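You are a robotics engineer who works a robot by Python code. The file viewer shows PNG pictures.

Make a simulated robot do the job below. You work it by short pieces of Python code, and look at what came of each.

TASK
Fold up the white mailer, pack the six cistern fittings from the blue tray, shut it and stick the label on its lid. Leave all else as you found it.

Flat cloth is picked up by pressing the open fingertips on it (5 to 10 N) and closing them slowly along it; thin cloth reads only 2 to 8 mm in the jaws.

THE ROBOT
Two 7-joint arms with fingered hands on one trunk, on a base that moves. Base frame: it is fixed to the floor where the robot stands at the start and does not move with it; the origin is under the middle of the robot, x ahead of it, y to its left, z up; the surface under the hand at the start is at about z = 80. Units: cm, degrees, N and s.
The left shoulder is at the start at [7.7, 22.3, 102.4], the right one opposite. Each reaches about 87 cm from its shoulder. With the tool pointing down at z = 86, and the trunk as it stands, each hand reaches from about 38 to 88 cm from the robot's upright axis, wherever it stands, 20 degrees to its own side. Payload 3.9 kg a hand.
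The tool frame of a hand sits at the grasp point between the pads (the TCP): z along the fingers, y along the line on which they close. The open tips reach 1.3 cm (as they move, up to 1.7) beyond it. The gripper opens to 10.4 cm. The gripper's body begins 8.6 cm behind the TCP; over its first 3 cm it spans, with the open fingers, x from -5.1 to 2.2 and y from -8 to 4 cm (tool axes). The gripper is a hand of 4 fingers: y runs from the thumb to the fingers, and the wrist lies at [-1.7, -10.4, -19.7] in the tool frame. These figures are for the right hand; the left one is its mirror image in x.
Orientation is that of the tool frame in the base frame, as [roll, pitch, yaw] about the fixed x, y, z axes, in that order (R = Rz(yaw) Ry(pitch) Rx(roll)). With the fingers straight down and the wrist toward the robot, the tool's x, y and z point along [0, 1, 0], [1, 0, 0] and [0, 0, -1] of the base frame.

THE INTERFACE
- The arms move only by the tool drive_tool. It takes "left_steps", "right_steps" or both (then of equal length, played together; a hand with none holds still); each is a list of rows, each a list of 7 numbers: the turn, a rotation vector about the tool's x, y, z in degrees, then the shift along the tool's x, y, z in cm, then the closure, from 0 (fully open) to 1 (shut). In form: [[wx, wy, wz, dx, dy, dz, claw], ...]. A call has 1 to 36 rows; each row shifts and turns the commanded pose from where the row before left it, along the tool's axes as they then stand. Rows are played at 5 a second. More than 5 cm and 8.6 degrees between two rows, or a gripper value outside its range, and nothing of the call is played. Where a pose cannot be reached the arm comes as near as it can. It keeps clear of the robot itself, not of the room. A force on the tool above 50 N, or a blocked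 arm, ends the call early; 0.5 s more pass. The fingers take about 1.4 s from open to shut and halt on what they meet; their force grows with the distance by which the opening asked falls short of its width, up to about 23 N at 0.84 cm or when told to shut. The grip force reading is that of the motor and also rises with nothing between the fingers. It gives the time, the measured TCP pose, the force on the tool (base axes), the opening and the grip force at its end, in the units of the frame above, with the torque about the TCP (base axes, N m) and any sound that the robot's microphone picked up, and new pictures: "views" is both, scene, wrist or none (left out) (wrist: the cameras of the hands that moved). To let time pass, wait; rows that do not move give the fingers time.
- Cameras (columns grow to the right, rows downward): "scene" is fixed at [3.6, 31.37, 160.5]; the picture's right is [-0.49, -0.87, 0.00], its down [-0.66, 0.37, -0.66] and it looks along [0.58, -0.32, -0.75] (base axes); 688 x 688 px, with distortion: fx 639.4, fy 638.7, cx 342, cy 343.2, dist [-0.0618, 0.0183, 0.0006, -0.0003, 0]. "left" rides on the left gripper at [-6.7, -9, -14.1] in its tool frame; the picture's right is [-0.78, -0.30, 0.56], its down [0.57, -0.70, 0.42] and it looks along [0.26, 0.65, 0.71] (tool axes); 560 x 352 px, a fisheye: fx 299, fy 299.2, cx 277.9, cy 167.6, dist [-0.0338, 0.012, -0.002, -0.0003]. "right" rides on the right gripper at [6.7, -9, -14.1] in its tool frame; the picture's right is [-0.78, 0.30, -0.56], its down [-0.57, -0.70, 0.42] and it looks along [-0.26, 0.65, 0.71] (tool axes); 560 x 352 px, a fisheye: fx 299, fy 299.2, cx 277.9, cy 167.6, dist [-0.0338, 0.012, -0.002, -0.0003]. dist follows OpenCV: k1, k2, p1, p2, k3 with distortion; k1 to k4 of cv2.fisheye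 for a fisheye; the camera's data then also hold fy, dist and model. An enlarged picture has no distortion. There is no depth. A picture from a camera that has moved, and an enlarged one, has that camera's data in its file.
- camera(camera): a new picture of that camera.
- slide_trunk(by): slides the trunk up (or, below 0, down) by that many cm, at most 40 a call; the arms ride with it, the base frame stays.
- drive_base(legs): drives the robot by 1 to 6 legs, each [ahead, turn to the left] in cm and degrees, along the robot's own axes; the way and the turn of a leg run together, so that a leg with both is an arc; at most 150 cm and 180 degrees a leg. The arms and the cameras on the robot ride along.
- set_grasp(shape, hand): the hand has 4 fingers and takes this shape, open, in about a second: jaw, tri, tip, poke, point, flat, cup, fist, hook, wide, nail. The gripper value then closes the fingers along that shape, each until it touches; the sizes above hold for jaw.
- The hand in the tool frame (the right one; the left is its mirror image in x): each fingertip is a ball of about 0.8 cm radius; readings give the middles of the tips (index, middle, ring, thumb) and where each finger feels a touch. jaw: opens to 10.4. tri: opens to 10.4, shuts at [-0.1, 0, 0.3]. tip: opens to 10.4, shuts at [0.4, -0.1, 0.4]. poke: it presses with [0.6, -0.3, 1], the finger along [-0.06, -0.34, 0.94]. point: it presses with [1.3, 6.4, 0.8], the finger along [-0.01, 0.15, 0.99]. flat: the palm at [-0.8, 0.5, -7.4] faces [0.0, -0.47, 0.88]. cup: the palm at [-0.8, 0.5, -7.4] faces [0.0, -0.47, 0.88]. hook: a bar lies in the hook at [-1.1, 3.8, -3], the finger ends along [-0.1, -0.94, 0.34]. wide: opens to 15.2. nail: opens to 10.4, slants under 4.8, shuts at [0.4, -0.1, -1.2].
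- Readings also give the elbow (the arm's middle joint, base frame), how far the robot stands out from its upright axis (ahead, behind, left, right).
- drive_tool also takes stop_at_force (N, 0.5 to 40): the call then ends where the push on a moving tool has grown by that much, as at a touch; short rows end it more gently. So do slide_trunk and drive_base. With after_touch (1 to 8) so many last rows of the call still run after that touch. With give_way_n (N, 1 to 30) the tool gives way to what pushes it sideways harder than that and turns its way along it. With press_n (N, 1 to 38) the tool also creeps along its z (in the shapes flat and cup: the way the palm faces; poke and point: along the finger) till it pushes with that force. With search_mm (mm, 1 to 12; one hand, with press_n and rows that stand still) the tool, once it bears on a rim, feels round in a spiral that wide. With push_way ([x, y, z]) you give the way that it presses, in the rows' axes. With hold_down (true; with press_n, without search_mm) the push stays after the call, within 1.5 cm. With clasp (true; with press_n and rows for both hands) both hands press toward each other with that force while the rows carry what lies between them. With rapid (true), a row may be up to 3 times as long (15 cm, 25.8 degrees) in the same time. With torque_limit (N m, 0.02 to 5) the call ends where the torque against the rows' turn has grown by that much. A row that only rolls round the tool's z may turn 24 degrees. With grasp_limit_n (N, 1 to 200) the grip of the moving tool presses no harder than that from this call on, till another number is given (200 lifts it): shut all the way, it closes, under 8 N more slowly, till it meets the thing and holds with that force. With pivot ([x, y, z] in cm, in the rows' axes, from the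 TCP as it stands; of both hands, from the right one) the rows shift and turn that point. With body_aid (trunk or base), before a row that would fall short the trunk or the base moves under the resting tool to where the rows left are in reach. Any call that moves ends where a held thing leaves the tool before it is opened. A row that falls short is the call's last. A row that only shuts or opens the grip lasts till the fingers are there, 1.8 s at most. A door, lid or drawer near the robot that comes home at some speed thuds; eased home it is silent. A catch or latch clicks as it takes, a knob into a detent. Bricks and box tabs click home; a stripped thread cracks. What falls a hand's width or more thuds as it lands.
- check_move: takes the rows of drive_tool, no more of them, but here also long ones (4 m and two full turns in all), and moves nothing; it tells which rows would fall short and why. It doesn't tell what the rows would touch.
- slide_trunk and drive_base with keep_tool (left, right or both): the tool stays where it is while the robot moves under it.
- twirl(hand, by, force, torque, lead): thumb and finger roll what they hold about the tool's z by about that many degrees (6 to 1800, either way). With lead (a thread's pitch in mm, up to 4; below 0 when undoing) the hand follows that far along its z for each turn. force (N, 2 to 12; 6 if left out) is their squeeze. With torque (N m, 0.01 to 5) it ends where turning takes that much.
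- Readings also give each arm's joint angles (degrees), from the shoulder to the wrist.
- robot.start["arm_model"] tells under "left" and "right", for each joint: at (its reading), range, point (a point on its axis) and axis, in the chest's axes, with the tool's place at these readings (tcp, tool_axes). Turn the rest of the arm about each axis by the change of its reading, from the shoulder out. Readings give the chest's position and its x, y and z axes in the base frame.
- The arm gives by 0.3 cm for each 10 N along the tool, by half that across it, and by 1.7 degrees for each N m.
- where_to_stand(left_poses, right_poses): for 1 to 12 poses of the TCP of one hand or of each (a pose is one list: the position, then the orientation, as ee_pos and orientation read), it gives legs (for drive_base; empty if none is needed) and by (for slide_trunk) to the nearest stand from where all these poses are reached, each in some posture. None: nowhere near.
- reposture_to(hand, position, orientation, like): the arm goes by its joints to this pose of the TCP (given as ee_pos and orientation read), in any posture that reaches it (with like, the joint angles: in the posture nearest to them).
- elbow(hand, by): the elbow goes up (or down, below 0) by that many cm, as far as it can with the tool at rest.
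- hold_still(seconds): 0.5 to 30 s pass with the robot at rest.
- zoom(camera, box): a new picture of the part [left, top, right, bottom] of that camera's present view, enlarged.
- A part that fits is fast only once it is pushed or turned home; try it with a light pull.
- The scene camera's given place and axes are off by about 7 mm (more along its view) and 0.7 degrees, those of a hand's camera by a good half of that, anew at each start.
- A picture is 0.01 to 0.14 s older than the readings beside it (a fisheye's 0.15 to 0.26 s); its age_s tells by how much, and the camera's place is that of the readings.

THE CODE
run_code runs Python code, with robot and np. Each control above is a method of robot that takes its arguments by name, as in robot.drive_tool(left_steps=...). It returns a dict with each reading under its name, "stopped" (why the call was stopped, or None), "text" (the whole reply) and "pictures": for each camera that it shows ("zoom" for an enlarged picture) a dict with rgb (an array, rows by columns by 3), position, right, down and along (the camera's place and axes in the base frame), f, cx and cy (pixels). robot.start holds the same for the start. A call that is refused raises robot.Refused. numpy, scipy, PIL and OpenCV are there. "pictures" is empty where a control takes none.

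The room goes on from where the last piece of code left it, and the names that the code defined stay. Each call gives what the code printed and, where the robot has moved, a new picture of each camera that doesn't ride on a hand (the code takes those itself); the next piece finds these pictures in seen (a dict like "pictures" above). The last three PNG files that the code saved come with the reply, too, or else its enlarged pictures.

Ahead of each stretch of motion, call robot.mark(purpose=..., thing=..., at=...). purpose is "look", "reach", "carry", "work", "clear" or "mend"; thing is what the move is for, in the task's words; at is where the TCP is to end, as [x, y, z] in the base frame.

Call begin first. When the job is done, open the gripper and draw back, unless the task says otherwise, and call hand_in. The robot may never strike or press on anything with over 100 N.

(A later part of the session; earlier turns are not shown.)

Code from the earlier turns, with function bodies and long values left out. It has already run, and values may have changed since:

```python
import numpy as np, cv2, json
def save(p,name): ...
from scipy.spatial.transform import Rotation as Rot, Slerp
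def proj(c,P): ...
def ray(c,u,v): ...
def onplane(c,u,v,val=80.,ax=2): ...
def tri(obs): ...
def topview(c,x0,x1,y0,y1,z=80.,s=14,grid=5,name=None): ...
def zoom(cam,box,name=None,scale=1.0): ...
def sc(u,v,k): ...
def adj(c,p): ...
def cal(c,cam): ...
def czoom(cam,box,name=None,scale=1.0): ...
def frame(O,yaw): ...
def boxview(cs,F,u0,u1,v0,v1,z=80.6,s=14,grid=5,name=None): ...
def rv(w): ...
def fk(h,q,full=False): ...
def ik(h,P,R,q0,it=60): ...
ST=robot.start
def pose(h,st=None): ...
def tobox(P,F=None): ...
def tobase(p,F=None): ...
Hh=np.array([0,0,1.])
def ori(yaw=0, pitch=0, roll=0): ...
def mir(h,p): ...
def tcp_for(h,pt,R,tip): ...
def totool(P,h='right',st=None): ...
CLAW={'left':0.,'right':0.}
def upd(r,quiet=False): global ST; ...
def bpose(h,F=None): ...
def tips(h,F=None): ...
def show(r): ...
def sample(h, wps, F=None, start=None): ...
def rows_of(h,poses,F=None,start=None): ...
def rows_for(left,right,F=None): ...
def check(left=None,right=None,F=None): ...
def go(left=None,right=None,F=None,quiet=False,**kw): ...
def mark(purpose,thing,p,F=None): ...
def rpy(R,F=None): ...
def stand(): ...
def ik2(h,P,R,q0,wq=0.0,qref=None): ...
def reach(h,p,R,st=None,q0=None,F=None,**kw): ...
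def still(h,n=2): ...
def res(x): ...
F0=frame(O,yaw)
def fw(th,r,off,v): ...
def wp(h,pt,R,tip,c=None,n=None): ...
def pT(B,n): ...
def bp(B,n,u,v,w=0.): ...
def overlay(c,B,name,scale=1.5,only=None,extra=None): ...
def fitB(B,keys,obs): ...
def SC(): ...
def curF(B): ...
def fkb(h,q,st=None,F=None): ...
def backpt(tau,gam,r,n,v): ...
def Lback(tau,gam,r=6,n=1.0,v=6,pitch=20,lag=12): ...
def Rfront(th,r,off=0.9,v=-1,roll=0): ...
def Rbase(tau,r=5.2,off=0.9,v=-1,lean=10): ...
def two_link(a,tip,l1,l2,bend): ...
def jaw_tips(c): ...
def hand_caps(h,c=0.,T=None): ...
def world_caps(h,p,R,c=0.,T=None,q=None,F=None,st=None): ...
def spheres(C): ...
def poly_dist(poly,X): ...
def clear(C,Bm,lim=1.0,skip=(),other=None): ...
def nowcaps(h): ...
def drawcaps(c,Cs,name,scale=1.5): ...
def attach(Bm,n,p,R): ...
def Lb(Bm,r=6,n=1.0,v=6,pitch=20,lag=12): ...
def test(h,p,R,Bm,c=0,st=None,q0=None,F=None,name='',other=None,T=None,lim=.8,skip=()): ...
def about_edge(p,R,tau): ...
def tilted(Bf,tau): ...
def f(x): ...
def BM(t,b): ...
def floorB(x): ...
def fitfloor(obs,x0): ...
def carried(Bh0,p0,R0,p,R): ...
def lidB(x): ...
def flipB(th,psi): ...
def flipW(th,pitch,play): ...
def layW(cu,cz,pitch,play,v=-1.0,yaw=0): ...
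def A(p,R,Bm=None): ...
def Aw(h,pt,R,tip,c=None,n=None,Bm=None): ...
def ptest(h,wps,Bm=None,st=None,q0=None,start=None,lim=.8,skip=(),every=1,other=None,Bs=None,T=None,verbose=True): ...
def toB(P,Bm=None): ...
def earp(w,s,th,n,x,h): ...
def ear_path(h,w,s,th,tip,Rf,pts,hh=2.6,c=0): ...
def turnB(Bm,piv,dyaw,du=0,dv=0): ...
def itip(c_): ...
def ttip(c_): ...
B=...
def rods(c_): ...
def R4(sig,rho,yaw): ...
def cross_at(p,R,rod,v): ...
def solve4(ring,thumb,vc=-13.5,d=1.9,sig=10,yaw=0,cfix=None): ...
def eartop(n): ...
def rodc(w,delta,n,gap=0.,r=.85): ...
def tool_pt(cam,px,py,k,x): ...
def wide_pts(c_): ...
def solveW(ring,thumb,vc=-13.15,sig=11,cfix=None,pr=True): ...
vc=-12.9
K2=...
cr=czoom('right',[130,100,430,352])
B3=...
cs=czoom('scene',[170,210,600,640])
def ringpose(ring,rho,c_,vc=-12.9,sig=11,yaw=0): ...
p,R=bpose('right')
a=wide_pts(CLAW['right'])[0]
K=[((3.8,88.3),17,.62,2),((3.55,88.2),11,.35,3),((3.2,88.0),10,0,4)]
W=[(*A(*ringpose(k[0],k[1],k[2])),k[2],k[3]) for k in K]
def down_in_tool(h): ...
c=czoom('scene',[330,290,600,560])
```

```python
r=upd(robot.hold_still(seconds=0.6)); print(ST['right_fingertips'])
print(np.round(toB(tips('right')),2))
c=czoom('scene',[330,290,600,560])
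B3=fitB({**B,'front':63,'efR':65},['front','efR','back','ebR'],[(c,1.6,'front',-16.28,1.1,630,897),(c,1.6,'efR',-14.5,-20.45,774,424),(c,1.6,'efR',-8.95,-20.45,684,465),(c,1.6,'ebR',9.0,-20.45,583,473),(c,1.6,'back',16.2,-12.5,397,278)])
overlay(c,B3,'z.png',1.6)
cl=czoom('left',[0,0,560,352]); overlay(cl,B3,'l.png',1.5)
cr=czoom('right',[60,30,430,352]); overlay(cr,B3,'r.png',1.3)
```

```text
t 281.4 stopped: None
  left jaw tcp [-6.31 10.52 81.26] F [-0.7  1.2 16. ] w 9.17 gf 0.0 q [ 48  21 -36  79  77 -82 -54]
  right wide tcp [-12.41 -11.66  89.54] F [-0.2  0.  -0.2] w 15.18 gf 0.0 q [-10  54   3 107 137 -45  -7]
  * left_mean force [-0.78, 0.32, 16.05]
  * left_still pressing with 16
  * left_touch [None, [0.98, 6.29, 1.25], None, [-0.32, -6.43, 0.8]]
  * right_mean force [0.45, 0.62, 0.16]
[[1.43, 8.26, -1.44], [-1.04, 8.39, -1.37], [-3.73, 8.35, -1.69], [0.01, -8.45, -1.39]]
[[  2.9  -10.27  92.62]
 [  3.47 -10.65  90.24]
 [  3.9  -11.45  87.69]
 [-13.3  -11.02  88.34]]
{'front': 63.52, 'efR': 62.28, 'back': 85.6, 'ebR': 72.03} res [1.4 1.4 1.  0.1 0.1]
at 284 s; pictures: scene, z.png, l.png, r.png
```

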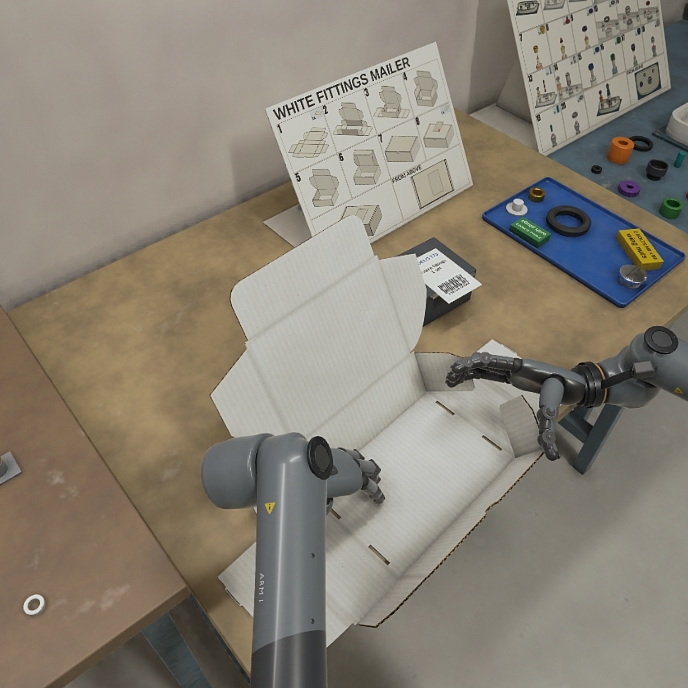

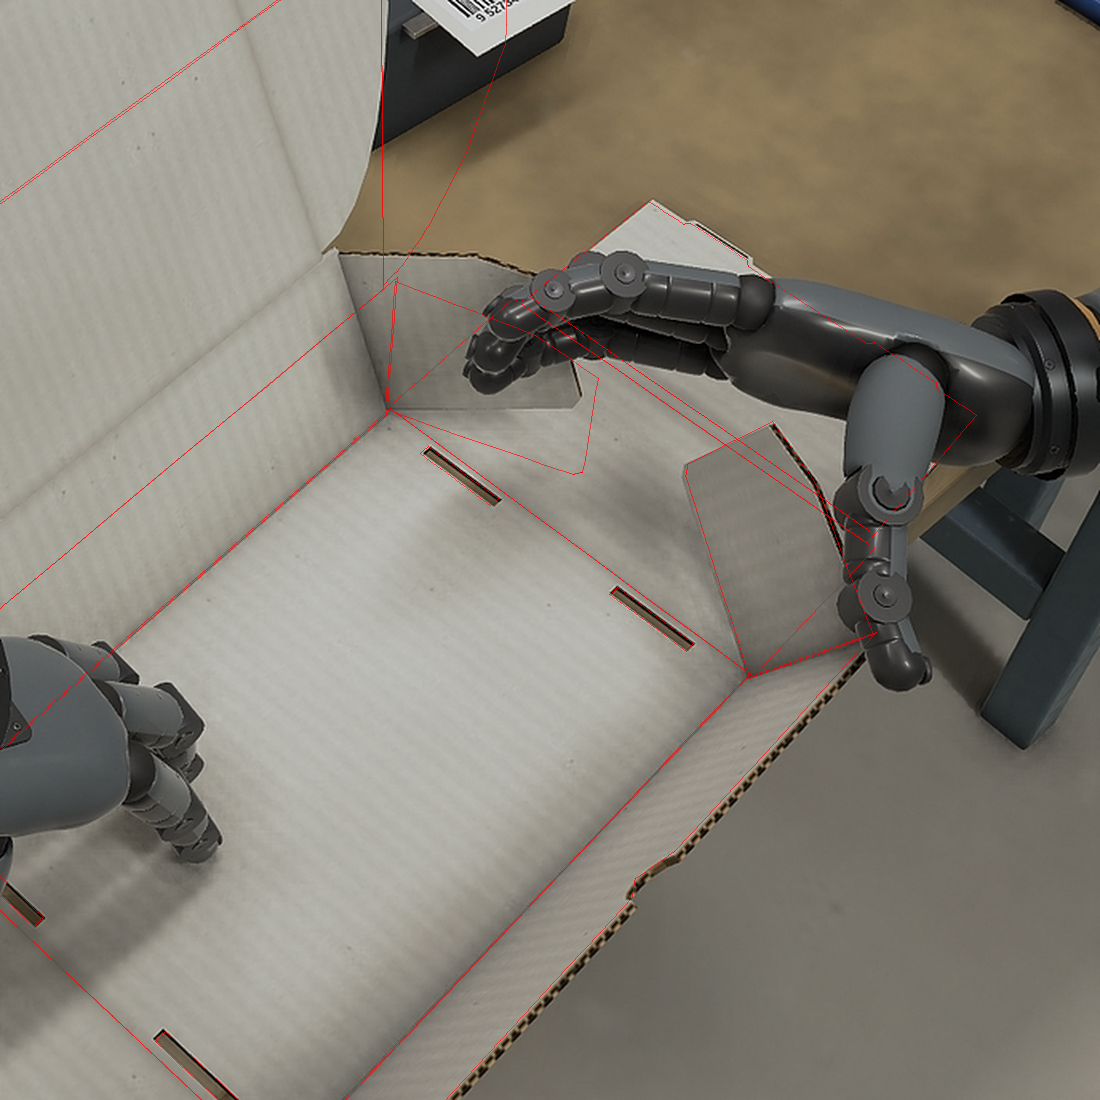

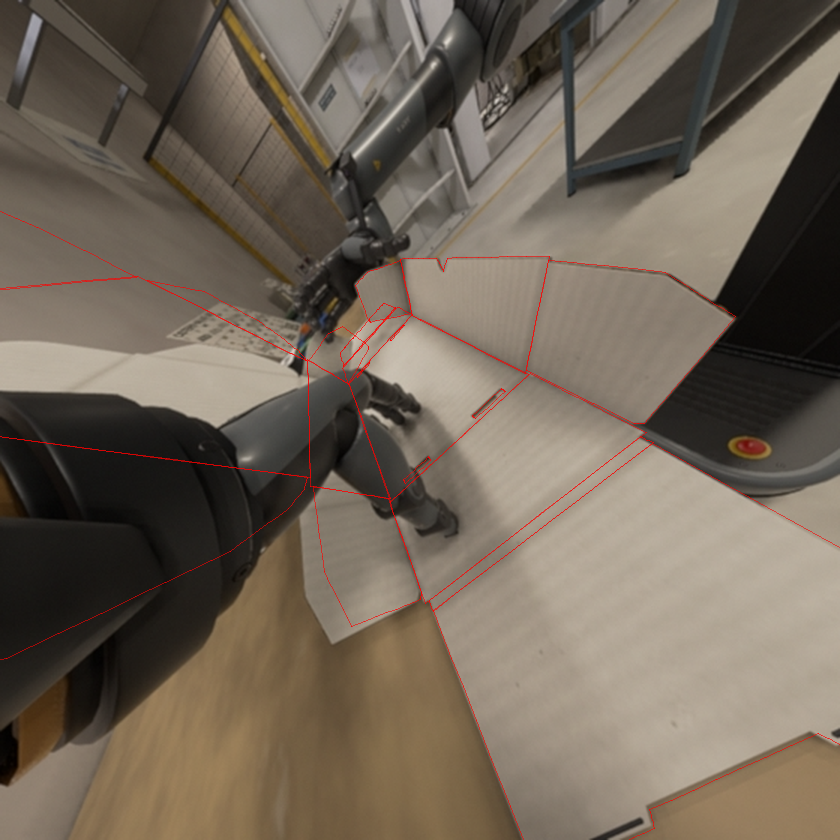

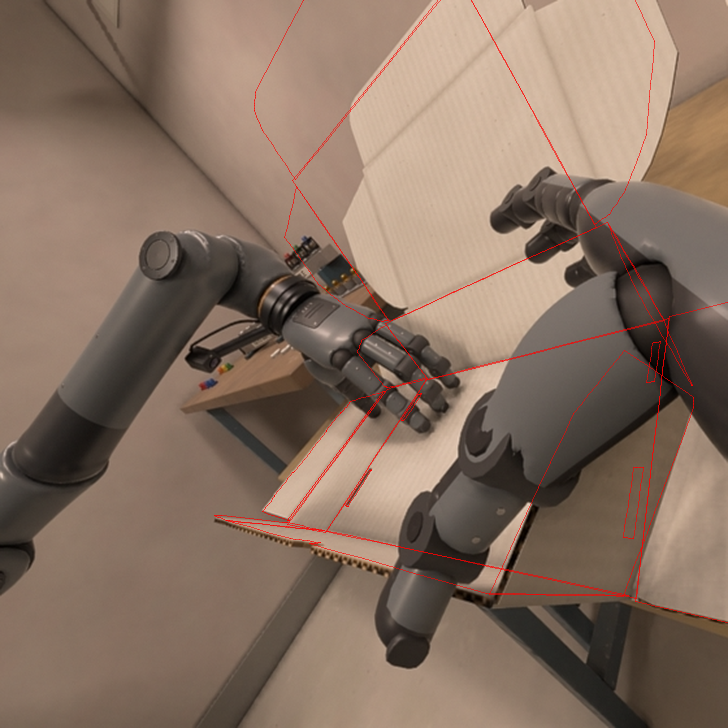

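```python
B3=fitB({**B3,'back':62,'lid':-1},['back','ebR'],[(c,1.6,'ebR',9.0,-20.45,577,407),(c,1.6,'back',16.2,-12.5,338,252),(c,1.6,'ebR',15.6,-17.95,478,256)])
B.update({k:B3[k] for k in('front','efR','back','ebR','lid')})
def cj(c_,shape): return c_ if shape!='wide' else (6-(8.2-7.35*c_))/5.2
def ptest(h,wps,Bm=None,st=None,q0=None,start=None,lim=.8,skip=(),every=1,other=None,Bs=None,T=None,verbose=True,shape=None):
    P=sample(h,wps,F0,start); q=np.array(ST[h+'_joint angles'] if q0 is None else q0,float); shape=shape or ST[h+'_shape']
    for i,(p,R,c) in enumerate(P):
        q1,ep,er=reach(h,p,R,st,q,F0,qref=q,wq=0.002); dq=np.abs(q1-q).max(); q=q1
        if i%every==0 or i==len(P)-1:
            TT=T if T is not None else ([mir(h,t) for t in wide_pts(c)[2]] if shape=='wide' else None)
            C=world_caps(h,p,R,c,TT,q,F0,st); b=Bs(i) if Bs else (Bm or B)
            if verbose: print(i,np.round(p,1),np.round(q).astype(int),f'dq{dq:.0f}','' if ep<.1 and er<.5 else f'SHORT {ep:.1f} {er:.1f}','|',clear(C,b,lim,skip,other(i) if callable(other) else other))
    return q,P
from scipy.spatial.transform import Slerp
def slerp(Ra,Rb,t): return Ra@rv(Rot.from_matrix(Ra.T@Rb).as_rotvec()*t)
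p,R=bpose('right'); HR=A([-0.3,-11.5,81.35],ori(90,2))
print(np.degrees(Rot.from_matrix(R.T@HR[1]).magnitude()))
W=[(p+[0.5,0.3,3.6],slerp(R,HR[1],.13),.15,3),(A([-2,-11,93.5],R)[0],slerp(R,HR[1],.55),.3,7),(HR[0]+[0,0,8.5],slerp(R,HR[1],.92),.3,6),(HR[0]+[0,0,0.5],HR[1],.3,5)]
q,P=ptest('right',W,lim=1.5,other=nowcaps('left'))
check(right=W)
```

```text
{'back': 63.99, 'ebR': 67.3} res [1.5 1.4 2.8]
106.42409118547822
0 [-12.3 -11.6  90.7] [ -8  39  12 109 118 -57   3] dq20  | thT/front:1.3
1 [-12.1 -11.4  92.3] [ -4  34  15 110 111 -65   5] dq8  | 
2 [-11.9 -11.4  93.1] [ -1  33  17 109 109 -70   3] dq5  | 
3 [-11.6 -11.4  93.2] [  2  34  16 107 109 -73   0] dq4  | 
4 [-11.3 -11.6  93.3] [  5  37  15 104 110 -75  -5] dq4  | 
5 [-10.9 -11.9  93.4] [  8  40  13 102 112 -78  -9] dq5  | 
6 [-10.5 -12.3  93.4] [ 11  44  10  99 114 -79 -14] dq5  | 
7 [-10.1 -12.6  93.5] [ 14  47   7  97 115 -81 -20] dq5  | 
8 [ -9.7 -12.8  93.5] [ 18  51   3  94 116 -82 -25] dq5  | 
9 [ -9.3 -13.   93.5] [ 21  54  -1  93 117 -83 -30] dq5  | 
10 [ -9.  -13.1  93.4] [ 24  57  -5  92 118 -84 -35] dq5  | 
11 [ -8.6 -13.2  93. ] [ 28  60 -10  91 118 -84 -40] dq6  | 
12 [ -8.2 -13.2  92.3] [ 32  62 -16  91 118 -84 -46] dq5  | 
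13 [ -7.9 -13.3  91.6] [ 35  64 -21  92 117 -83 -51] dq5  | 
14 [ -7.7 -13.3  90.7] [ 37  66 -25  93 116 -82 -54] dq4  | 
15 [ -7.6 -13.4  89.8] [ 38  67 -28  94 115 -81 -57] dq3  | 
16 [ -7.6 -13.4  88.5] [ 39  67 -30  94 114 -79 -59] dq2  | 
17 [ -7.6 -13.4  86.6] [ 38  67 -32  94 112 -78 -62] dq2  | 
18 [ -7.6 -13.4  84.6] [ 38  66 -34  94 110 -76 -64] dq2  | thT/efR:1.5
19 [ -7.6 -13.4  82.8] [ 37  65 -36  94 109 -75 -65] dq2  | th2/efR:1.4 thT/efR:1.4 thT/sideR:1.5
20 [ -7.6 -13.4  81.8] [ 37  65 -36  93 108 -74 -66] dq1  | thT/sideR:0.5 midT/base:0.7 thT/table:0.7 idxT/base:0.8 midT/table:0.9 idxT/table:1.0 ringT/base:1.0 ringT/table:1.2 th2/efR:1.2 thT/efR:1.4
right 21 rows; max step 2.04 max turn 7.77
every row is in reach
right fingertips at the last pose, as now bent (base frame): [[38.3, -4.3, 83.7], [40.8, -3.5, 83.5], [43.4, -2.9, 83.9], [44.3, -19.9, 83.0]]
at 286 s; pictures: scene
```

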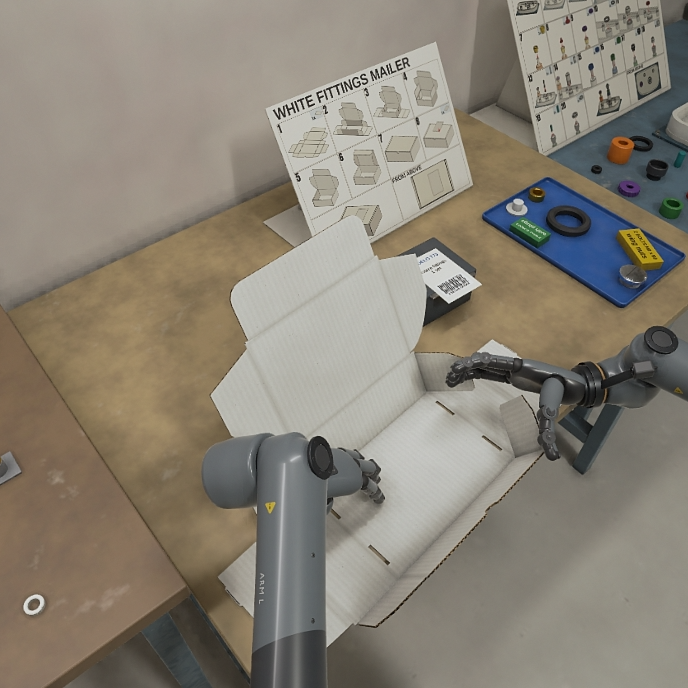

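```python
print([j['range'] for j in robot.start['arm_model']['right']['joints']] if 'joints' in robot.start['arm_model']['right'] else robot.start['arm_model']['right'])
def earpinch(Bm,ear,n,hh,tilt=0):
    # right hand, thumb outside, fingers inside; pose in table frame.  tilt>0 leans the wrist toward the ear's tip
    s=-1 if ear.endswith('R') else 1; k=1 if ear[1]=='b' else -1
    Rn,t=pT(Bm,ear); P=Rn@np.array([k*(8.42+hh),s*(12.5+n),0])+t
    y=Rn@np.array([0,0,1.]); up=Rn@np.array([k,0,0.]); al=Rn@np.array([0,s,0.])
    z=-(up*np.cos(np.radians(tilt))+al*np.sin(np.radians(tilt)))
    return P,np.c_[np.cross(y,z),y,z]
for nm,b,ear,n,hh,tl in [('back grasp',B,'ebR',5.8,4.4,27),('back up',{**B,'back':91,'ebR':85},'ebR',5.8,4.4,27),('front grasp',{**B,'back':82},'efR',4.6,4.4,0),('front up',{**B,'back':82,'front':91,'efR':85},'efR',4.6,4.4,0),('front grasp',{**B,'back':82},'efR',4.6,4.4,-15),('front up',{**B,'back':82,'front':91,'efR':85},'efR',4.6,4.4,-15)]:
    p,R=earpinch(b,ear,n,hh,tl); print(np.round(R[:,2],2),np.round(R[:,1],2))
    test('right',p,R,b,c=1,q0=q,name=nm,lim=1.5)
```

```text
{'at': [60.87, 64.88, -33.71, 105.56, -116.89, 88.55, -134.82], 'range': [[-66.0, 170.0], [-23.0, 147.0], [-147.0, 147.0], [2.0, 144.0], [-164.0, 164.0], [-115.0, 115.0], [-172.0, 172.0]], 'point': [[6.98, -15.36, 0.01], [8.78, -22.0, 1.01], [13.88, -28.97, 0.2], [28.05, -43.7, -0.54], [36.65, -37.86, 3.91], [46.55, -17.09, 10.64], [49.86, -17.08, 6.25]], 'axis': [[0.0, -0.9554, 0.2955], [-0.4866, -0.2581, -0.8346], [0.588, -0.8033, -0.0944], [-0.2674, -0.3032, 0.9146], [0.5777, 0.7092, 0.404], [-0.5669, 0.7048, -0.4265], [0.6017, 0.0006, -0.7988]], 'slides': [False, False, False, False, False, False, False], 'tcp': [56.99, -15.39, -9.01], 'tool_axes': [[-0.0005, 1.0, 0.0003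], [1.0, 0.0005, -0.0002], [-0.0002, 0.0003, -1.0]]}
[-0.03  0.17 -0.98] [-0.43  0.89  0.17]
r back grasp [ -1.5 -16.1  86.4] [ 61  53 -47  54 120 -98 -98]  | ringT/ebR:-0.1 midT/ebR:-0.1 idxT/ebR:-0.1 thT/ebR:-0.1 th2/ebR:0.6 idx2/ebR:0.8 mid2/ebR:0.9 ring2/ebR:0.9
[ 0.46  0.08 -0.88] [-0.18  0.98 -0.  ]
r back up [ -4.6 -14.6  84.4] [ 22  69 -23 107 100 -57 -82]  | idxT/ebR:-0.1 ringT/ebR:-0.1 midT/ebR:-0.1 thT/ebR:-0.1 th2/ebR:0.6 idx2/ebR:0.8 mid2/ebR:0.9 ring2/ebR:0.9
[ 0.44  0.04 -0.9 ] [0.34 0.92 0.21]
r front grasp [-13.7 -17.   85.9] [-16  51   8 133  72 -56 -49]  | midT/efR:-0.1 ringT/efR:-0.1 idxT/efR:-0.1 thT/efR:-0.1 th2/efR:0.6 idx2/efR:0.8 mid2/efR:0.9 ring2/efR:0.9
[-0.02 -0.   -1.  ] [-0.  1. -0.]
r front up [-10.9 -15.1  84.4] [ 31  73 -31 105 109 -71 -58]  | ringT/efR:-0.1 midT/efR:-0.1 idxT/efR:-0.1 thT/efR:-0.1 th2/efR:0.6 idx2/efR:0.8 mid2/efR:0.9 ring2/efR:0.9
[ 0.64 -0.06 -0.76] [0.34 0.92 0.21]
r front grasp [-13.7 -17.   85.9] [-29  73  -1 137  42 -20 -25]  | ringT/efR:-0.1 idxT/efR:-0.1 midT/efR:-0.1 thT/efR:-0.1 th2/efR:0.6 idx2/efR:0.8 mid2/efR:0.9 ring2/efR:1.0
[ 0.24 -0.   -0.97] [-0.  1. -0.]
r front up [-10.9 -15.1  84.4] [ 17  78 -22 117 101 -58 -61]  | midT/efR:-0.1 ringT/efR:-0.1 idxT/efR:-0.1 thT/efR:-0.1 th2/efR:0.6 idx2/efR:0.8 mid2/efR:0.9 ring2/efR:1.0
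at 286 s; pictures: none, as the robot has not moved
```

```python
mark('reach','white mailer: hold the base down',HR[0])
r=go(right=W)
mark('work','white mailer: hold the base down',HR[0])
r=upd(robot.drive_tool(right_steps=still('right',4),press_n=16,hold_down=True))
print(ST['right_fingertips'])
c=czoom('scene',[170,210,600,640]); overlay(c,B,'z.png',1.6)
```

```text
t 291.0 stopped: None
  left jaw tcp [-6.3  10.54 81.25] F [-0.6  0.5 15.8] w 9.07 gf 0.1 q [ 48  21 -36  79  77 -82 -54]
  right wide tcp [ -7.59 -13.44  81.82] F [ 0.1 -0.   0.4] w 9.95 gf 0.0 q [ 30  56 -23  93  98 -83 -64]
  * left_still pressing with 16
  * left_touch [None, [1.02, 6.28, 1.22], None, [-0.4, -6.49, 0.84]]
  * right joints allow a turn about the tool's z of [200.0, -130.0]
t 292.4 stopped: None
  left jaw tcp [-6.35 10.54 81.23] F [ 1.2  0.4 15.8] w 9.05 gf 0.1 q [ 48  20 -36  79  77 -82 -54]
  right wide tcp [ -7.45 -13.51  81.2 ] F [-0.6 -3.3 19.5] w 9.1 gf 6.2 q [ 30  55 -24  92  97 -82 -65]
  * left_mean force [1.04, 0.78, 15.01]
  * left_still pressing with 16
  * left_touch [None, [0.92, 6.34, 1.17], None, [-0.41, -6.56, 0.79]]
  * right_mean force [-1.19, -0.4, 10.22]
  * right_still pressing with 16
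  * right_touch [[1.04, 4.61, 1.22], [-0.89, 5.81, 1.23], None, [0.27, -6.42, 0.76]]
  * right joints allow a turn about the tool's z of [160.0, -130.0]
[[1.03, 4.66, 0.59], [-1.14, 5.53, 0.38], [-3.45, 6.1, 0.04], [-0.05, -5.65, 0.1]]
at 293 s; pictures: scene, z.png
```

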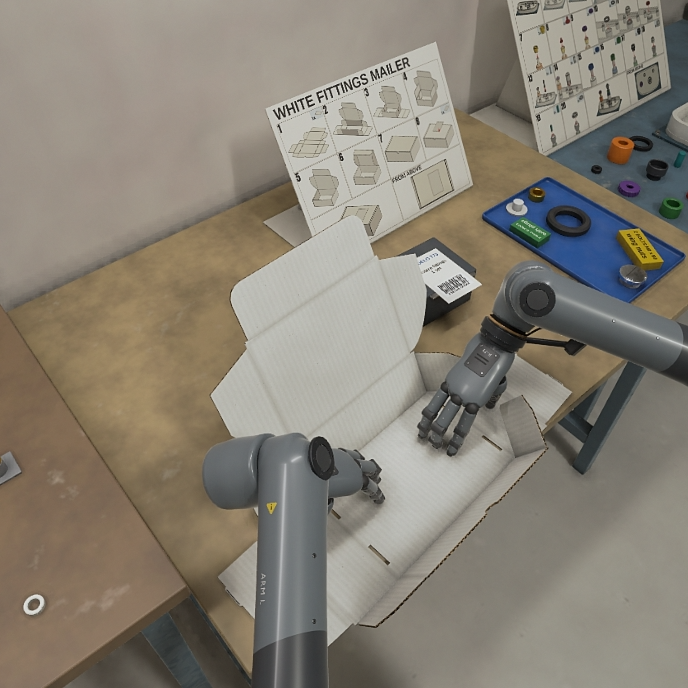

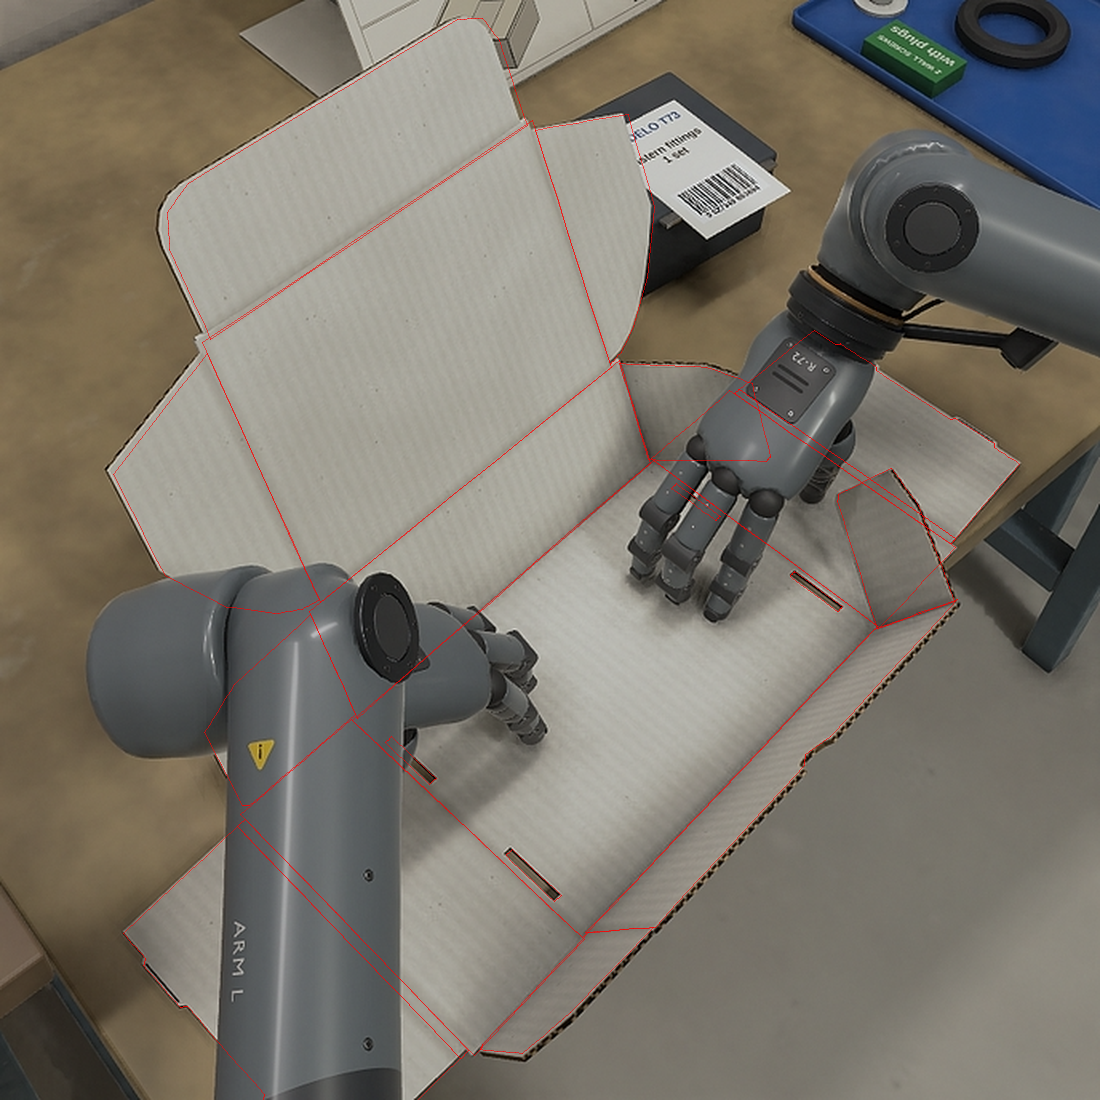

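```python
cc=.25; T_=ttip(cc)
pl,Rl=bpose('left'); print(np.round(toB(pl),1))
th=64
WL=[Aw('left',[5.5,18.6,86.5],ori(-104,5,0),ttip(.1),.1,3),Aw('left',[10.2,18.8,89.0],ori(-118,6,-10),ttip(.15),.15,3),Aw('left',earp('b',1,th,-2.9,-5.9,5.0),ori(-128,4,-14),ttip(.15),.15,3),
    Aw('left',earp('b',1,th,0.6,-5.4,3.6),ori(-122,8,-10),ttip(.2),.2,3),Aw('left',earp('b',1,th,3.6,-3.4,2.8),ori(-108,10,-5),ttip(.3),.3,3),
    Aw('left',earp('b',1,th,4.7,0.6,2.3),ori(-96,8,0),ttip(.45),.45,3),Aw('left',earp('b',1,th,4.6,5.0,2.0),ori(-88,6,0),ttip(.5),.5,4)]
ang=[0]*9+[0,8,22,36,50,62,78,92,106,120,132,141,147]
q,P=ptest('left',WL,Bs=lambda i:{**B,'ebL':ang[min(i,len(ang)-1)]},lim=1.3,other=nowcaps('right'))
check(left=WL)
```

```text
[ 3.  12.2 81.2]
0 [-6.1 10.8 82.8] [ 54  28 -44  80  88 -77 -54] dq11  | 
1 [-5.8 11.3 85.3] [ 58  32 -47  79  96 -75 -55] dq8  | 
2 [-5.3 11.7 87.1] [ 62  33 -49  77 102 -76 -58] dq6  | 
3 [-4.3 12.2 88.3] [ 68  31 -51  67 108 -81 -63] dq10  | 
4 [-2.9 12.6 89.3] [ 77  22 -54  45 113 -91 -74] dq22  | 
5 [-1.7 12.9 89.7] [  83    8  -33   21   91 -102  -85] dq24 SHORT 0.6 2.2 | 
6 [-0.7 13.  88.2] [  82    7  -36   21   91 -101  -88] dq3 SHORT 1.7 5.7 | flange/dustL:-0.7 palm/dustL:0.2 thT/ebL:0.2 th1/dustL:0.5 th2/dustL:0.9 palm/lid:1.2
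7 [ 0.2 13.1 85.4] [ 81   7 -40  21  91 -99 -92] dq4 SHORT 2.6 9.1 | flange/dustL:-3.0 palm/dustL:-1.5 th1/dustL:-1.3 palm/lid:-0.9 th2/dustL:-0.1 ringT/back:0.3 ring1/lid:0.4 ring2/back:0.5 thT/ebL:0.6 th2/ebL:0.6 ring2/lid:0.7 brk/dustL:0.8 ringT/lid:0.8
8 [ 0.5 13.2 83.9] [ 80   6 -42  21  91 -98 -94] dq2 SHORT 3.1 10.6 | flange/dustL:-1.9 palm/lid:-1.5 th1/dustL:-1.5 palm/dustL:-1.4 ring1/lid:-0.6 ringT/back:-0.5 brk/dustL:-0.5 ring2/back:-0.3 ring2/lid:0.0 ring1/back:0.3 th2/dustL:0.8 ringT/lid:1.0 ring1/dustL:1.1 th2/ebL:1.1 midT/back:1.2
9 [-0.1 13.  84. ] [ 80   6 -41  21  91 -98 -93] dq1 SHORT 2.7 9.3 | flange/dustL:-2.5 palm/dustL:-1.6 th1/dustL:-1.4 palm/lid:-1.3 ring1/lid:-0.0 ringT/back:0.0 ring2/back:0.2 brk/dustL:0.3 th2/ebL:0.4 ring2/lid:0.6 thT/ebL:0.6 th2/dustL:0.6 ring1/back:0.8 ring1/dustL:1.2
10 [-1.4 12.7 84.2] [ 79   6 -38  21  91 -99 -92] dq3 SHORT 1.9 6.4 | flange/dustL:-3.1 palm/dustL:-1.2 th2/ebL:-0.3 thT/ebL:-0.1 palm/lid:0.0 th1/dustL:0.1 th1/ebL:1.0 th2/dustL:1.1 ringT/back:1.1 ring1/lid:1.3
11 [-2.5 12.3 84.5] [  78    6  -35   21   91 -100  -91] dq3 SHORT 1.0 3.6 | flange/dustL:-1.6 th2/ebL:-0.4 thT/ebL:-0.1 palm/dustL:0.1 th1/ebL:0.5 palm/lid:1.2
12 [-3.3 11.8 84.8] [ 78   6 -33  21  91 -99 -89] dq2 SHORT 0.2 0.9 | flange/dustL:-0.2 th2/ebL:-0.2 thT/ebL:0.2 th1/ebL:0.4
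13 [-3.9 11.1 85.1] [  87    2 -101    3  163  -94  -95] dq72 SHORT 0.3 1.0 | th2/ebL:0.1 thT/ebL:0.4 th1/ebL:0.5
14 [-4.2 10.3 85.2] [  87    2 -100    3  163  -92  -93] dq3 SHORT 1.0 3.6 | th2/ebL:0.3 thT/ebL:0.4 th1/ebL:0.6
15 [-4.2  9.2 85.2] [  87    1 -100    3  163  -89  -90] dq3 SHORT 1.7 5.9 | thT/ebL:0.4 th2/ebL:0.6 th1/ebL:1.0
16 [-4.2  8.  85.1] [  88    0 -101    3  163  -86  -87] dq3 SHORT 2.3 8.0 | thT/ebL:-0.0 th2/ebL:0.5 th1/ebL:1.2
17 [-4.2  6.8 85. ] [  88   -1 -101    3  163  -83  -85] dq3 SHORT 2.7 9.4 | thT/ebL:-0.2 th2/ebL:0.5
18 [-4.1  5.6 84.9] [  89   -3 -102    3  163  -81  -82] dq3 SHORT 2.8 9.8 | thT/ebL:-0.2 th2/ebL:0.8
19 [-3.8  4.4 84.7] [  89   -4 -103    3  163  -78  -79] dq3 SHORT 2.8 9.7 | thT/ebL:-0.1 th2/ebL:0.9
20 [-3.5  3.3 84.6] [  90   -5 -104    3  163  -76  -76] dq3 SHORT 2.7 9.5 | thT/ebL:-0.0 th2/ebL:1.0 ringT/back:1.2
21 [-3.4  2.7 84.5] [  90   -6 -105    3  163  -75  -74] dq2 SHORT 2.7 9.3 | thT/ebL:0.2 ringT/back:1.0 th2/ebL:1.3
left 22 rows; max step 2.94 max turn 6.9
left hand would fall short: row 6, 7, 8, 9 (row 6: the arm is stretched; short by 0.8 cm and 3.0 degrees; another posture of the arm reaches the last pose; with body_aid the robot looks for a place from which the rows are in reach)
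left fingertips at the last pose, as now bent (base frame): [[43.9, -0.8, 83.9], [46.1, -0.3, 83.8], [48.4, 0.5, 84.2], [41.5, 10.6, 82.9]]
at 295 s; pictures: scene
```

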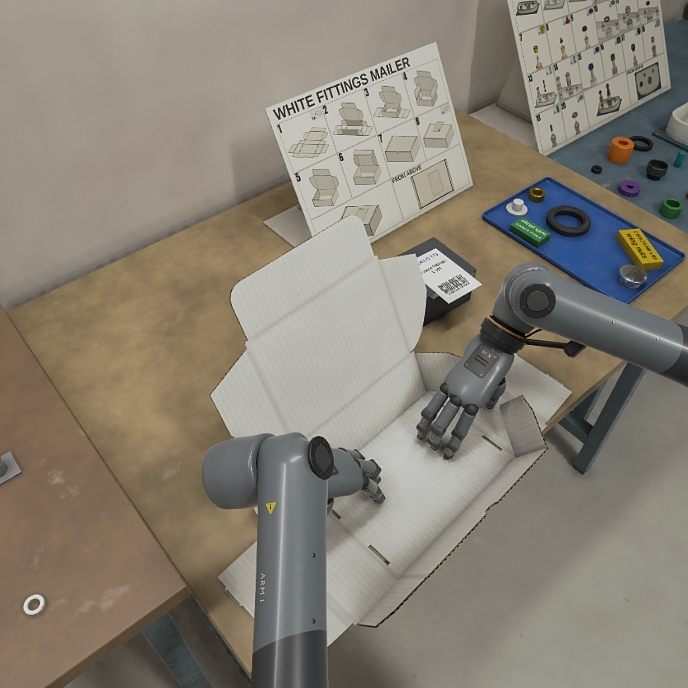

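```python
WL=[(A([1.5,13,87],Rl)[0],rv(Hh*np.radians(10))@Rl,.1,3),(*A([0.5,16,91.5],ori(-40,4,-6)),.2,8),
    Aw('left',[9.5,18.2,90.5],ori(2,7,-14),itip(.25),.25,7),Aw('left',earp('b',1,th,-2.1,-5.4,8.6),ori(8,8,-17),itip(.25),.25,2),Aw('left',earp('b',1,th,-2.1,-5.2,6.0),ori(10,7,-16),itip(.25),.25,2),
    Aw('left',earp('b',1,th,1.1,-4.3,4.3),ori(16,4,-15),itip(.4),.4,3),Aw('left',earp('b',1,th,4.2,-0.9,3.0),ori(24,0,-13),itip(.5),.5,3),
    Aw('left',earp('b',1,th-1,4.7,2.2,2.5),ori(28,0,-11),itip(.5),.5,2),Aw('left',earp('b',1,th-2,4.6,5.0,2.2),ori(32,0,-10),itip(.5),.5,3)]
ang=[0]*22+[5,20,35,55,72,90,105,120,130,137,143]
q,P=ptest('left',WL,Bs=lambda i:{**B,'ebL':ang[min(i,len(ang)-1)]},lim=1.3,other=nowcaps('right'))
check(left=WL)
```

```text
0 [-6.8 10.7 82.9] [ 52  29 -44  84  85 -75 -49] dq8  | 
1 [-7.5 10.9 85.3] [ 55  35 -48  90  88 -71 -41] dq7  | 
2 [-7.9 11.2 87. ] [ 56  39 -50  95  89 -68 -34] dq7  | 
3 [-8.2 11.5 87.9] [ 57  42 -52  99  88 -65 -28] dq7  | 
4 [-8.4 11.8 88.8] [ 57  45 -53 102  86 -62 -20] dq8  | 
5 [-8.7 12.2 89.5] [ 57  48 -53 106  82 -60 -11] dq9  | 
6 [-8.8 12.5 90.2] [ 57  50 -54 109  78 -58  -2] dq10  | 
7 [-9.  12.9 90.7] [ 56  52 -54 112  73 -57   8] dq10  | 
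8 [-9.1 13.3 91.2] [ 55  53 -54 115  68 -57  18] dq10  | 
9 [-9.2 13.7 91.4] [ 54  54 -54 117  63 -58  27] dq9  | 
10 [-9.2 14.1 91.5] [ 52  54 -54 119  57 -59  36] dq8  | 
11 [-9.1 14.6 91.5] [ 50  54 -53 121  51 -60  44] dq8  | 
12 [-8.8 15.2 91.4] [ 48  54 -53 122  45 -62  51] dq8  | 
13 [-8.4 15.9 91.2] [ 46  53 -52 122  40 -65  59] dq7  | 
14 [-7.8 16.5 91. ] [ 45  52 -53 122  35 -67  66] dq7  | 
15 [-7.1 17.  90.8] [ 45  52 -54 121  31 -69  72] dq7  | 
16 [-6.2 17.4 90.4] [ 46  51 -55 119  29 -70  78] dq6  | 
17 [-5.2 17.5 90. ] [ 47  50 -57 117  26 -71  83] dq5  | 
18 [-2.7 17.3 88.4] [ 48  47 -59 111  23 -69  87] dq6  | 
19 [-0.6 17.1 86.3] [ 48  43 -60 105  20 -66  89] dq6  | idx1/dustL:0.8 idx2/dustL:0.8 idxT/dustL:1.3
20 [-1.  16.9 84.9] [ 47  42 -61 104  18 -67  91] dq2  | idx2/ebL:1.0 idxT/ebL:1.0 midT/ebL:1.2 idx1/dustL:1.2 mid2/ebL:1.3
21 [-1.8 16.6 84.1] [ 46  41 -61 105  17 -68  91] dq2  | idx2/ebL:-0.0 idxT/ebL:0.2 mid2/ebL:0.2 midT/ebL:0.4 ring2/ebL:1.3 ringT/ebL:1.3
22 [-2.6 16.3 84.1] [ 46  41 -61 106  17 -71  93] dq3  | idx2/ebL:-0.6 idxT/ebL:-0.3 mid2/ebL:-0.3 midT/ebL:-0.1 ring2/ebL:0.9 ringT/ebL:1.0
23 [-3.6 15.8 84.2] [ 46  41 -62 107  18 -74  95] dq3  | idx2/ebL:-0.4 idxT/ebL:-0.2 mid2/ebL:0.2 midT/ebL:0.5 idx1/ebL:1.2 ring2/ebL:1.3
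24 [-4.5 15.2 84.3] [ 48  41 -64 109  19 -77  99] dq3  | idx2/ebL:-0.1 idxT/ebL:0.1 idx1/ebL:0.8 mid2/ebL:0.9 midT/ebL:1.2
25 [-5.5 14.2 84.5] [ 51  40 -67 110  21 -81 103] dq4  | idx2/ebL:0.4 idxT/ebL:0.6 idx1/ebL:0.9
26 [-6.4 12.8 84.7] [ 56  40 -71 110  25 -84 109] dq6  | idxT/ebL:0.2 idx2/ebL:0.3 idx1/ebL:0.9
27 [-7.  11.2 84.8] [ 62  39 -76 110  29 -85 115] dq6  | idxT/ebL:0.0 idx2/ebL:0.4 idx1/ebL:1.2
28 [-7.2  9.5 84.7] [ 68  36 -81 108  34 -87 121] dq6  | idxT/ebL:-0.4 idx2/ebL:0.2 idx1/ebL:1.1
29 [-7.2  7.8 84.7] [ 73  33 -85 105  38 -87 125] dq5  | idxT/ebL:-0.5 idx2/ebL:0.2 idx1/ebL:1.2
30 [-7.2  6.6 84.6] [ 77  31 -88 103  41 -87 128] dq4  | idxT/ebL:-0.5 idx2/ebL:0.2 idx1/ebL:1.3
31 [-7.   5.5 84.5] [ 80  28 -90 101  44 -87 131] dq3  | idxT/ebL:-0.6 idx2/ebL:0.2 midT/ebL:1.2 idx1/ebL:1.3
32 [-6.9  4.8 84.4] [ 81  27 -91  99  45 -87 132] dq2  | idxT/ebL:-0.3 idx2/ebL:0.5
left 33 rows; max step 3.02 max turn 7.05
every row is in reach
left fingertips at the last pose, as now bent (base frame): [[44.3, 10.1, 83.4], [42.7, 11.7, 83.0], [40.9, 13.4, 82.9], [35.5, 2.3, 83.5]]
at 297 s; pictures: scene
```

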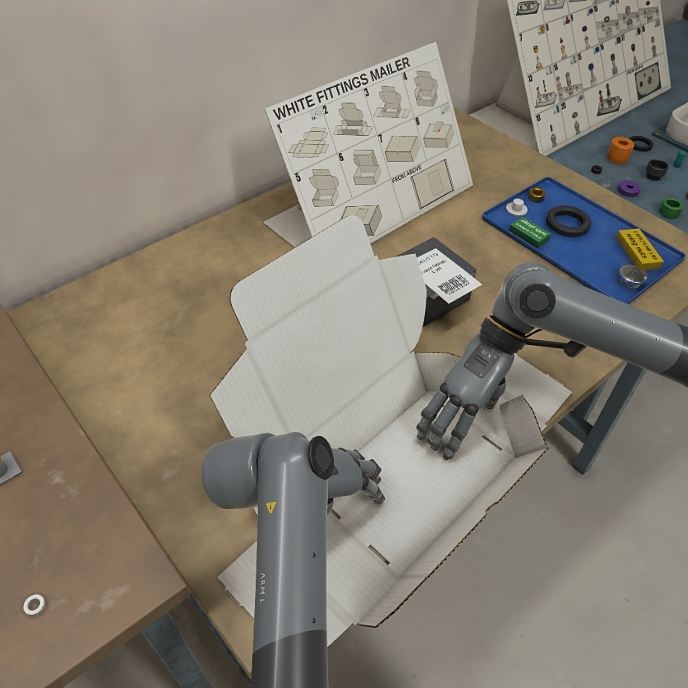

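```python
WL[4]=Aw('left',earp('b',1,th,-2.2,-5.2,5.5),ori(10,7,-16),itip(.25),.25,2)
mark('work','white mailer: fold the left back ear in',WL[-1][0])
r=go(left=WL)
c=czoom('scene',[200,330,500,630]); overlay(c,{**B,'ebL':146},'z.png',1.4)
cl=czoom('left',[100,0,500,352]); overlay(cl,{**B,'ebL':146},'l.png',1.3)
print(toB(tips('left')))
```

```text
t 305.0 stopped: None
  left jaw tcp [-6.68  4.97 83.61] F [-0.6  0.5  0.7] w 5.17 gf 0.2 q [  47    9  -58   90    7 -101  101]
  right wide tcp [ -7.48 -13.3   81.29] F [-2.4 -0.1 16.2] w 9.78 gf 0.6 q [ 30  55 -24  93  97 -82 -65]
  * left_touch [[-1.45, 3.56, 1.28], None, None, None]
  * right_still pressing with 16
  * right_touch [None, [-1.0, 6.09, 1.15], None, [-0.05, -6.03, 0.69]]
  * left joints allow a turn about the tool's z of [210.0, -30.0]
[[ 5.6690072   7.64239884 83.3655917 ]
 [ 4.63540075  9.2988186  82.97760808]
 [ 3.39506702 11.08904656 82.99896441]
 [-0.66841034  4.86107927 83.29925627]]
at 305 s; pictures: scene, z.png, l.png
```

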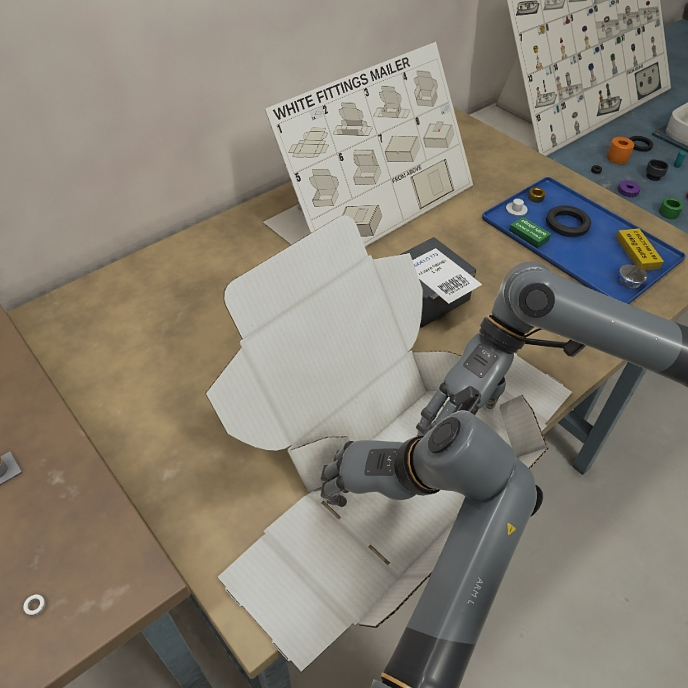

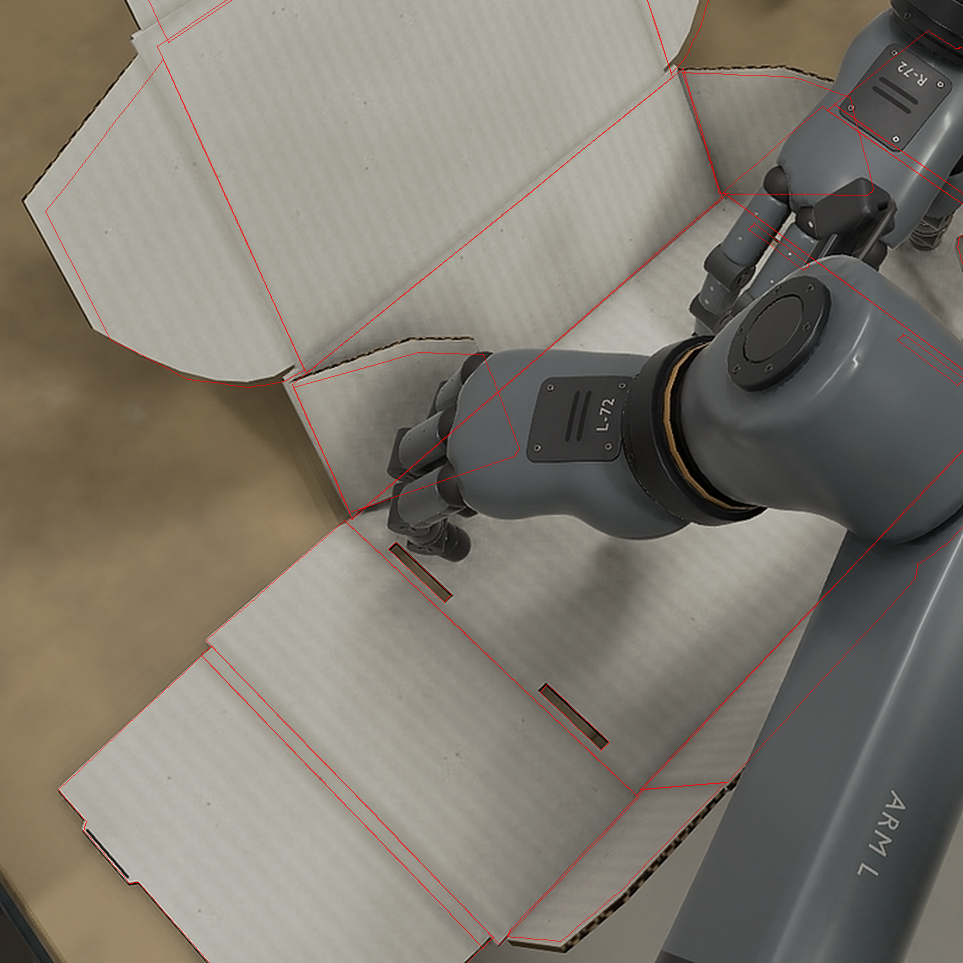

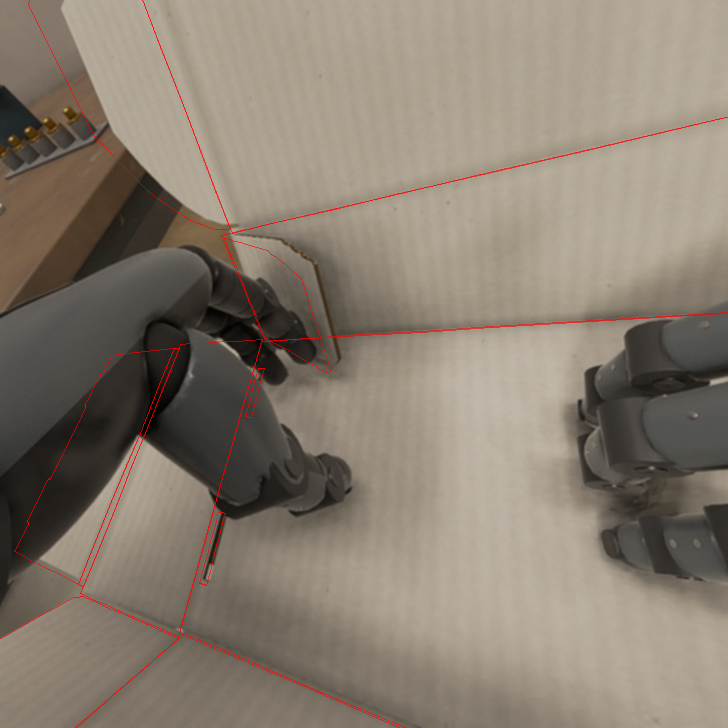

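```python
B['back']=60.;B['ebL']=82.;B['front']=62.5
T5=ttip(.5); tf=62.5
WL=[Aw('left',[5.2,14.6,84.5],ori(24,0,-10),itip(.5),.5,4),Aw('left',[-5.5,18.0,88.2],ori(0,10,-8),T5,.5,5),Aw('left',[-12.2,18.2,88.2],ori(-18,17,-4),T5,.5,4),
    Aw('left',earp('f',1,tf,-2.0,-5.5,3.8),ori(-26,19,-2),T5,.5,3),
    Aw('left',earp('f',1,tf,0.8,-5.2,3.0),ori(-38,18,0),T5,.5,3),Aw('left',earp('f',1,tf,3.5,-3.8,2.6),ori(-52,14,0),T5,.5,3),
    Aw('left',earp('f',1,tf,4.6,-0.3,2.3),ori(-64,10,0),T5,.5,3),Aw('left',earp('f',1,tf-2,4.6,5.0,2.0),ori(-75,8,0),T5,.5,4)]
ang=[0]*16+[0,6,18,32,45,58,72,86,100,114,128,140,147]
eb=[135,115,95,82]
q,P=ptest('left',WL,Bs=lambda i:{**B,'efL':ang[min(i,len(ang)-1)],'ebL':eb[min(i,3)]},lim=1.3,other=nowcaps('right'))
check(left=WL)
```

```text
0 [-6.8  6.3 83.8] [ 52  17 -64  95  16 -99 107] dq9  | idxT/ebL:-0.5 idx2/ebL:0.3 midT/ebL:1.2
1 [-7.1  8.5 84. ] [ 57  27 -70 102  24 -96 112] dq9  | idxT/ebL:-0.4 idx2/ebL:0.2 idx1/ebL:1.2
2 [-7.5 10.7 84.3] [ 62  35 -76 107  30 -91 116] dq9  | idxT/ebL:0.1 idx2/ebL:0.5 idx1/ebL:1.2
3 [-7.9 12.4 84.7] [ 67  41 -81 112  34 -86 117] dq6  | idxT/ebL:0.5 idx2/ebL:0.7 idx1/ebL:1.1
4 [-8.4 13.4 85.4] [ 68  45 -82 115  34 -83 116] dq4  | idxT/ebL:1.3
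5 [-9.1 14.4 86.4] [ 67  49 -82 120  31 -81 112] dq4  | 
6 [-10.   15.2  87.6] [ 65  53 -80 124  28 -79 108] dq5  | 
7 [-10.9  15.8  88.5] [ 60  56 -77 127  24 -78 102] dq6  | 
8 [-12.  16.  89.] [ 53  56 -71 130  19 -77  95] dq7  | 
9 [-13.8  15.8  89.2] [ 42  53 -63 133  13 -78  85] dq11  | 
10 [-16.   15.4  89.3] [ 25  43 -52 136   4 -80  67] dq17  | 
11 [-18.   14.9  89.4] [  7  22 -42 137  -7 -81  41] dq27  | thT/efL:0.8
12 [-18.9  14.5  89.4] [ -1  10 -40 137 -11 -79  25] dq16  | thT/efL:0.8
13 [-18.9  14.3  88. ] [ -5   9 -39 136 -11 -74  19] dq5  | thT/efL:-0.5
14 [-18.9  14.1  85.3] [ -7  12 -39 134  -9 -67  18] dq7  | th2/efL:0.4 thT/efL:0.5
15 [-18.8  13.9  83.9] [ -7  14 -39 133  -6 -63  17] dq3  | th2/efL:0.9 thT/efL:1.1
16 [-18.3  13.7  84. ] [ -5  16 -38 133  -1 -64  14] dq5  | th2/efL:0.2 thT/efL:0.4 th1/efL:1.2
17 [-17.3  13.5  84.2] [ -2  17 -36 131   5 -64  11] dq6  | th2/efL:-0.3 thT/efL:-0.1 th1/efL:0.7
18 [-16.2  13.2  84.4] [  2  18 -35 130  11 -65   7] dq7  | th2/efL:-0.2 thT/efL:-0.1 th1/efL:0.5
19 [-15.4  12.8  84.7] [  6  20 -33 128  18 -66   4] dq7  | thT/efL:0.2 th2/efL:0.2 th1/efL:0.7
20 [-14.6  12.2  85. ] [ 10  22 -33 126  26 -67   2] dq8  | thT/efL:0.2 th2/efL:0.4 th1/efL:0.9
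21 [-14.   11.4  85.1] [ 15  24 -33 124  33 -68   0] dq7  | thT/efL:0.4 th2/efL:0.7 th1/efL:1.2
22 [-13.6  10.3  85.1] [ 20  27 -35 121  38 -67  -1] dq6  | thT/efL:0.6 th2/efL:1.0
23 [-13.2   9.   85.1] [ 25  29 -38 119  43 -66  -1] dq5  | thT/efL:0.4 th2/efL:0.9
24 [-13.1   7.5  85.1] [ 30  30 -41 117  48 -65  -2] dq5  | thT/efL:0.2 th2/efL:0.9
25 [-13.1   6.   85.1] [ 34  31 -44 115  51 -63  -2] dq4  | thT/efL:-0.1 th2/efL:0.7
26 [-13.1   4.3  85. ] [ 38  31 -48 112  54 -62  -3] dq4  | thT/efL:-0.3 th2/efL:0.6
27 [-13.2   2.8  84.9] [ 42  31 -50 110  57 -60  -4] dq4  | thT/efL:-0.1 th2/efL:0.8
28 [-13.2   2.   84.8] [ 45  31 -52 109  59 -59  -4] dq3  | thT/efL:0.1 th2/efL:1.1
left 29 rows; max step 2.66 max turn 5.67
every row is in reach
left fingertips at the last pose, as now bent (base frame): [[34.5, -1.0, 84.8], [36.3, 0.0, 84.8], [38.1, 1.2, 85.2], [31.9, 5.3, 84.0]]
at 305 s; pictures: scene
```

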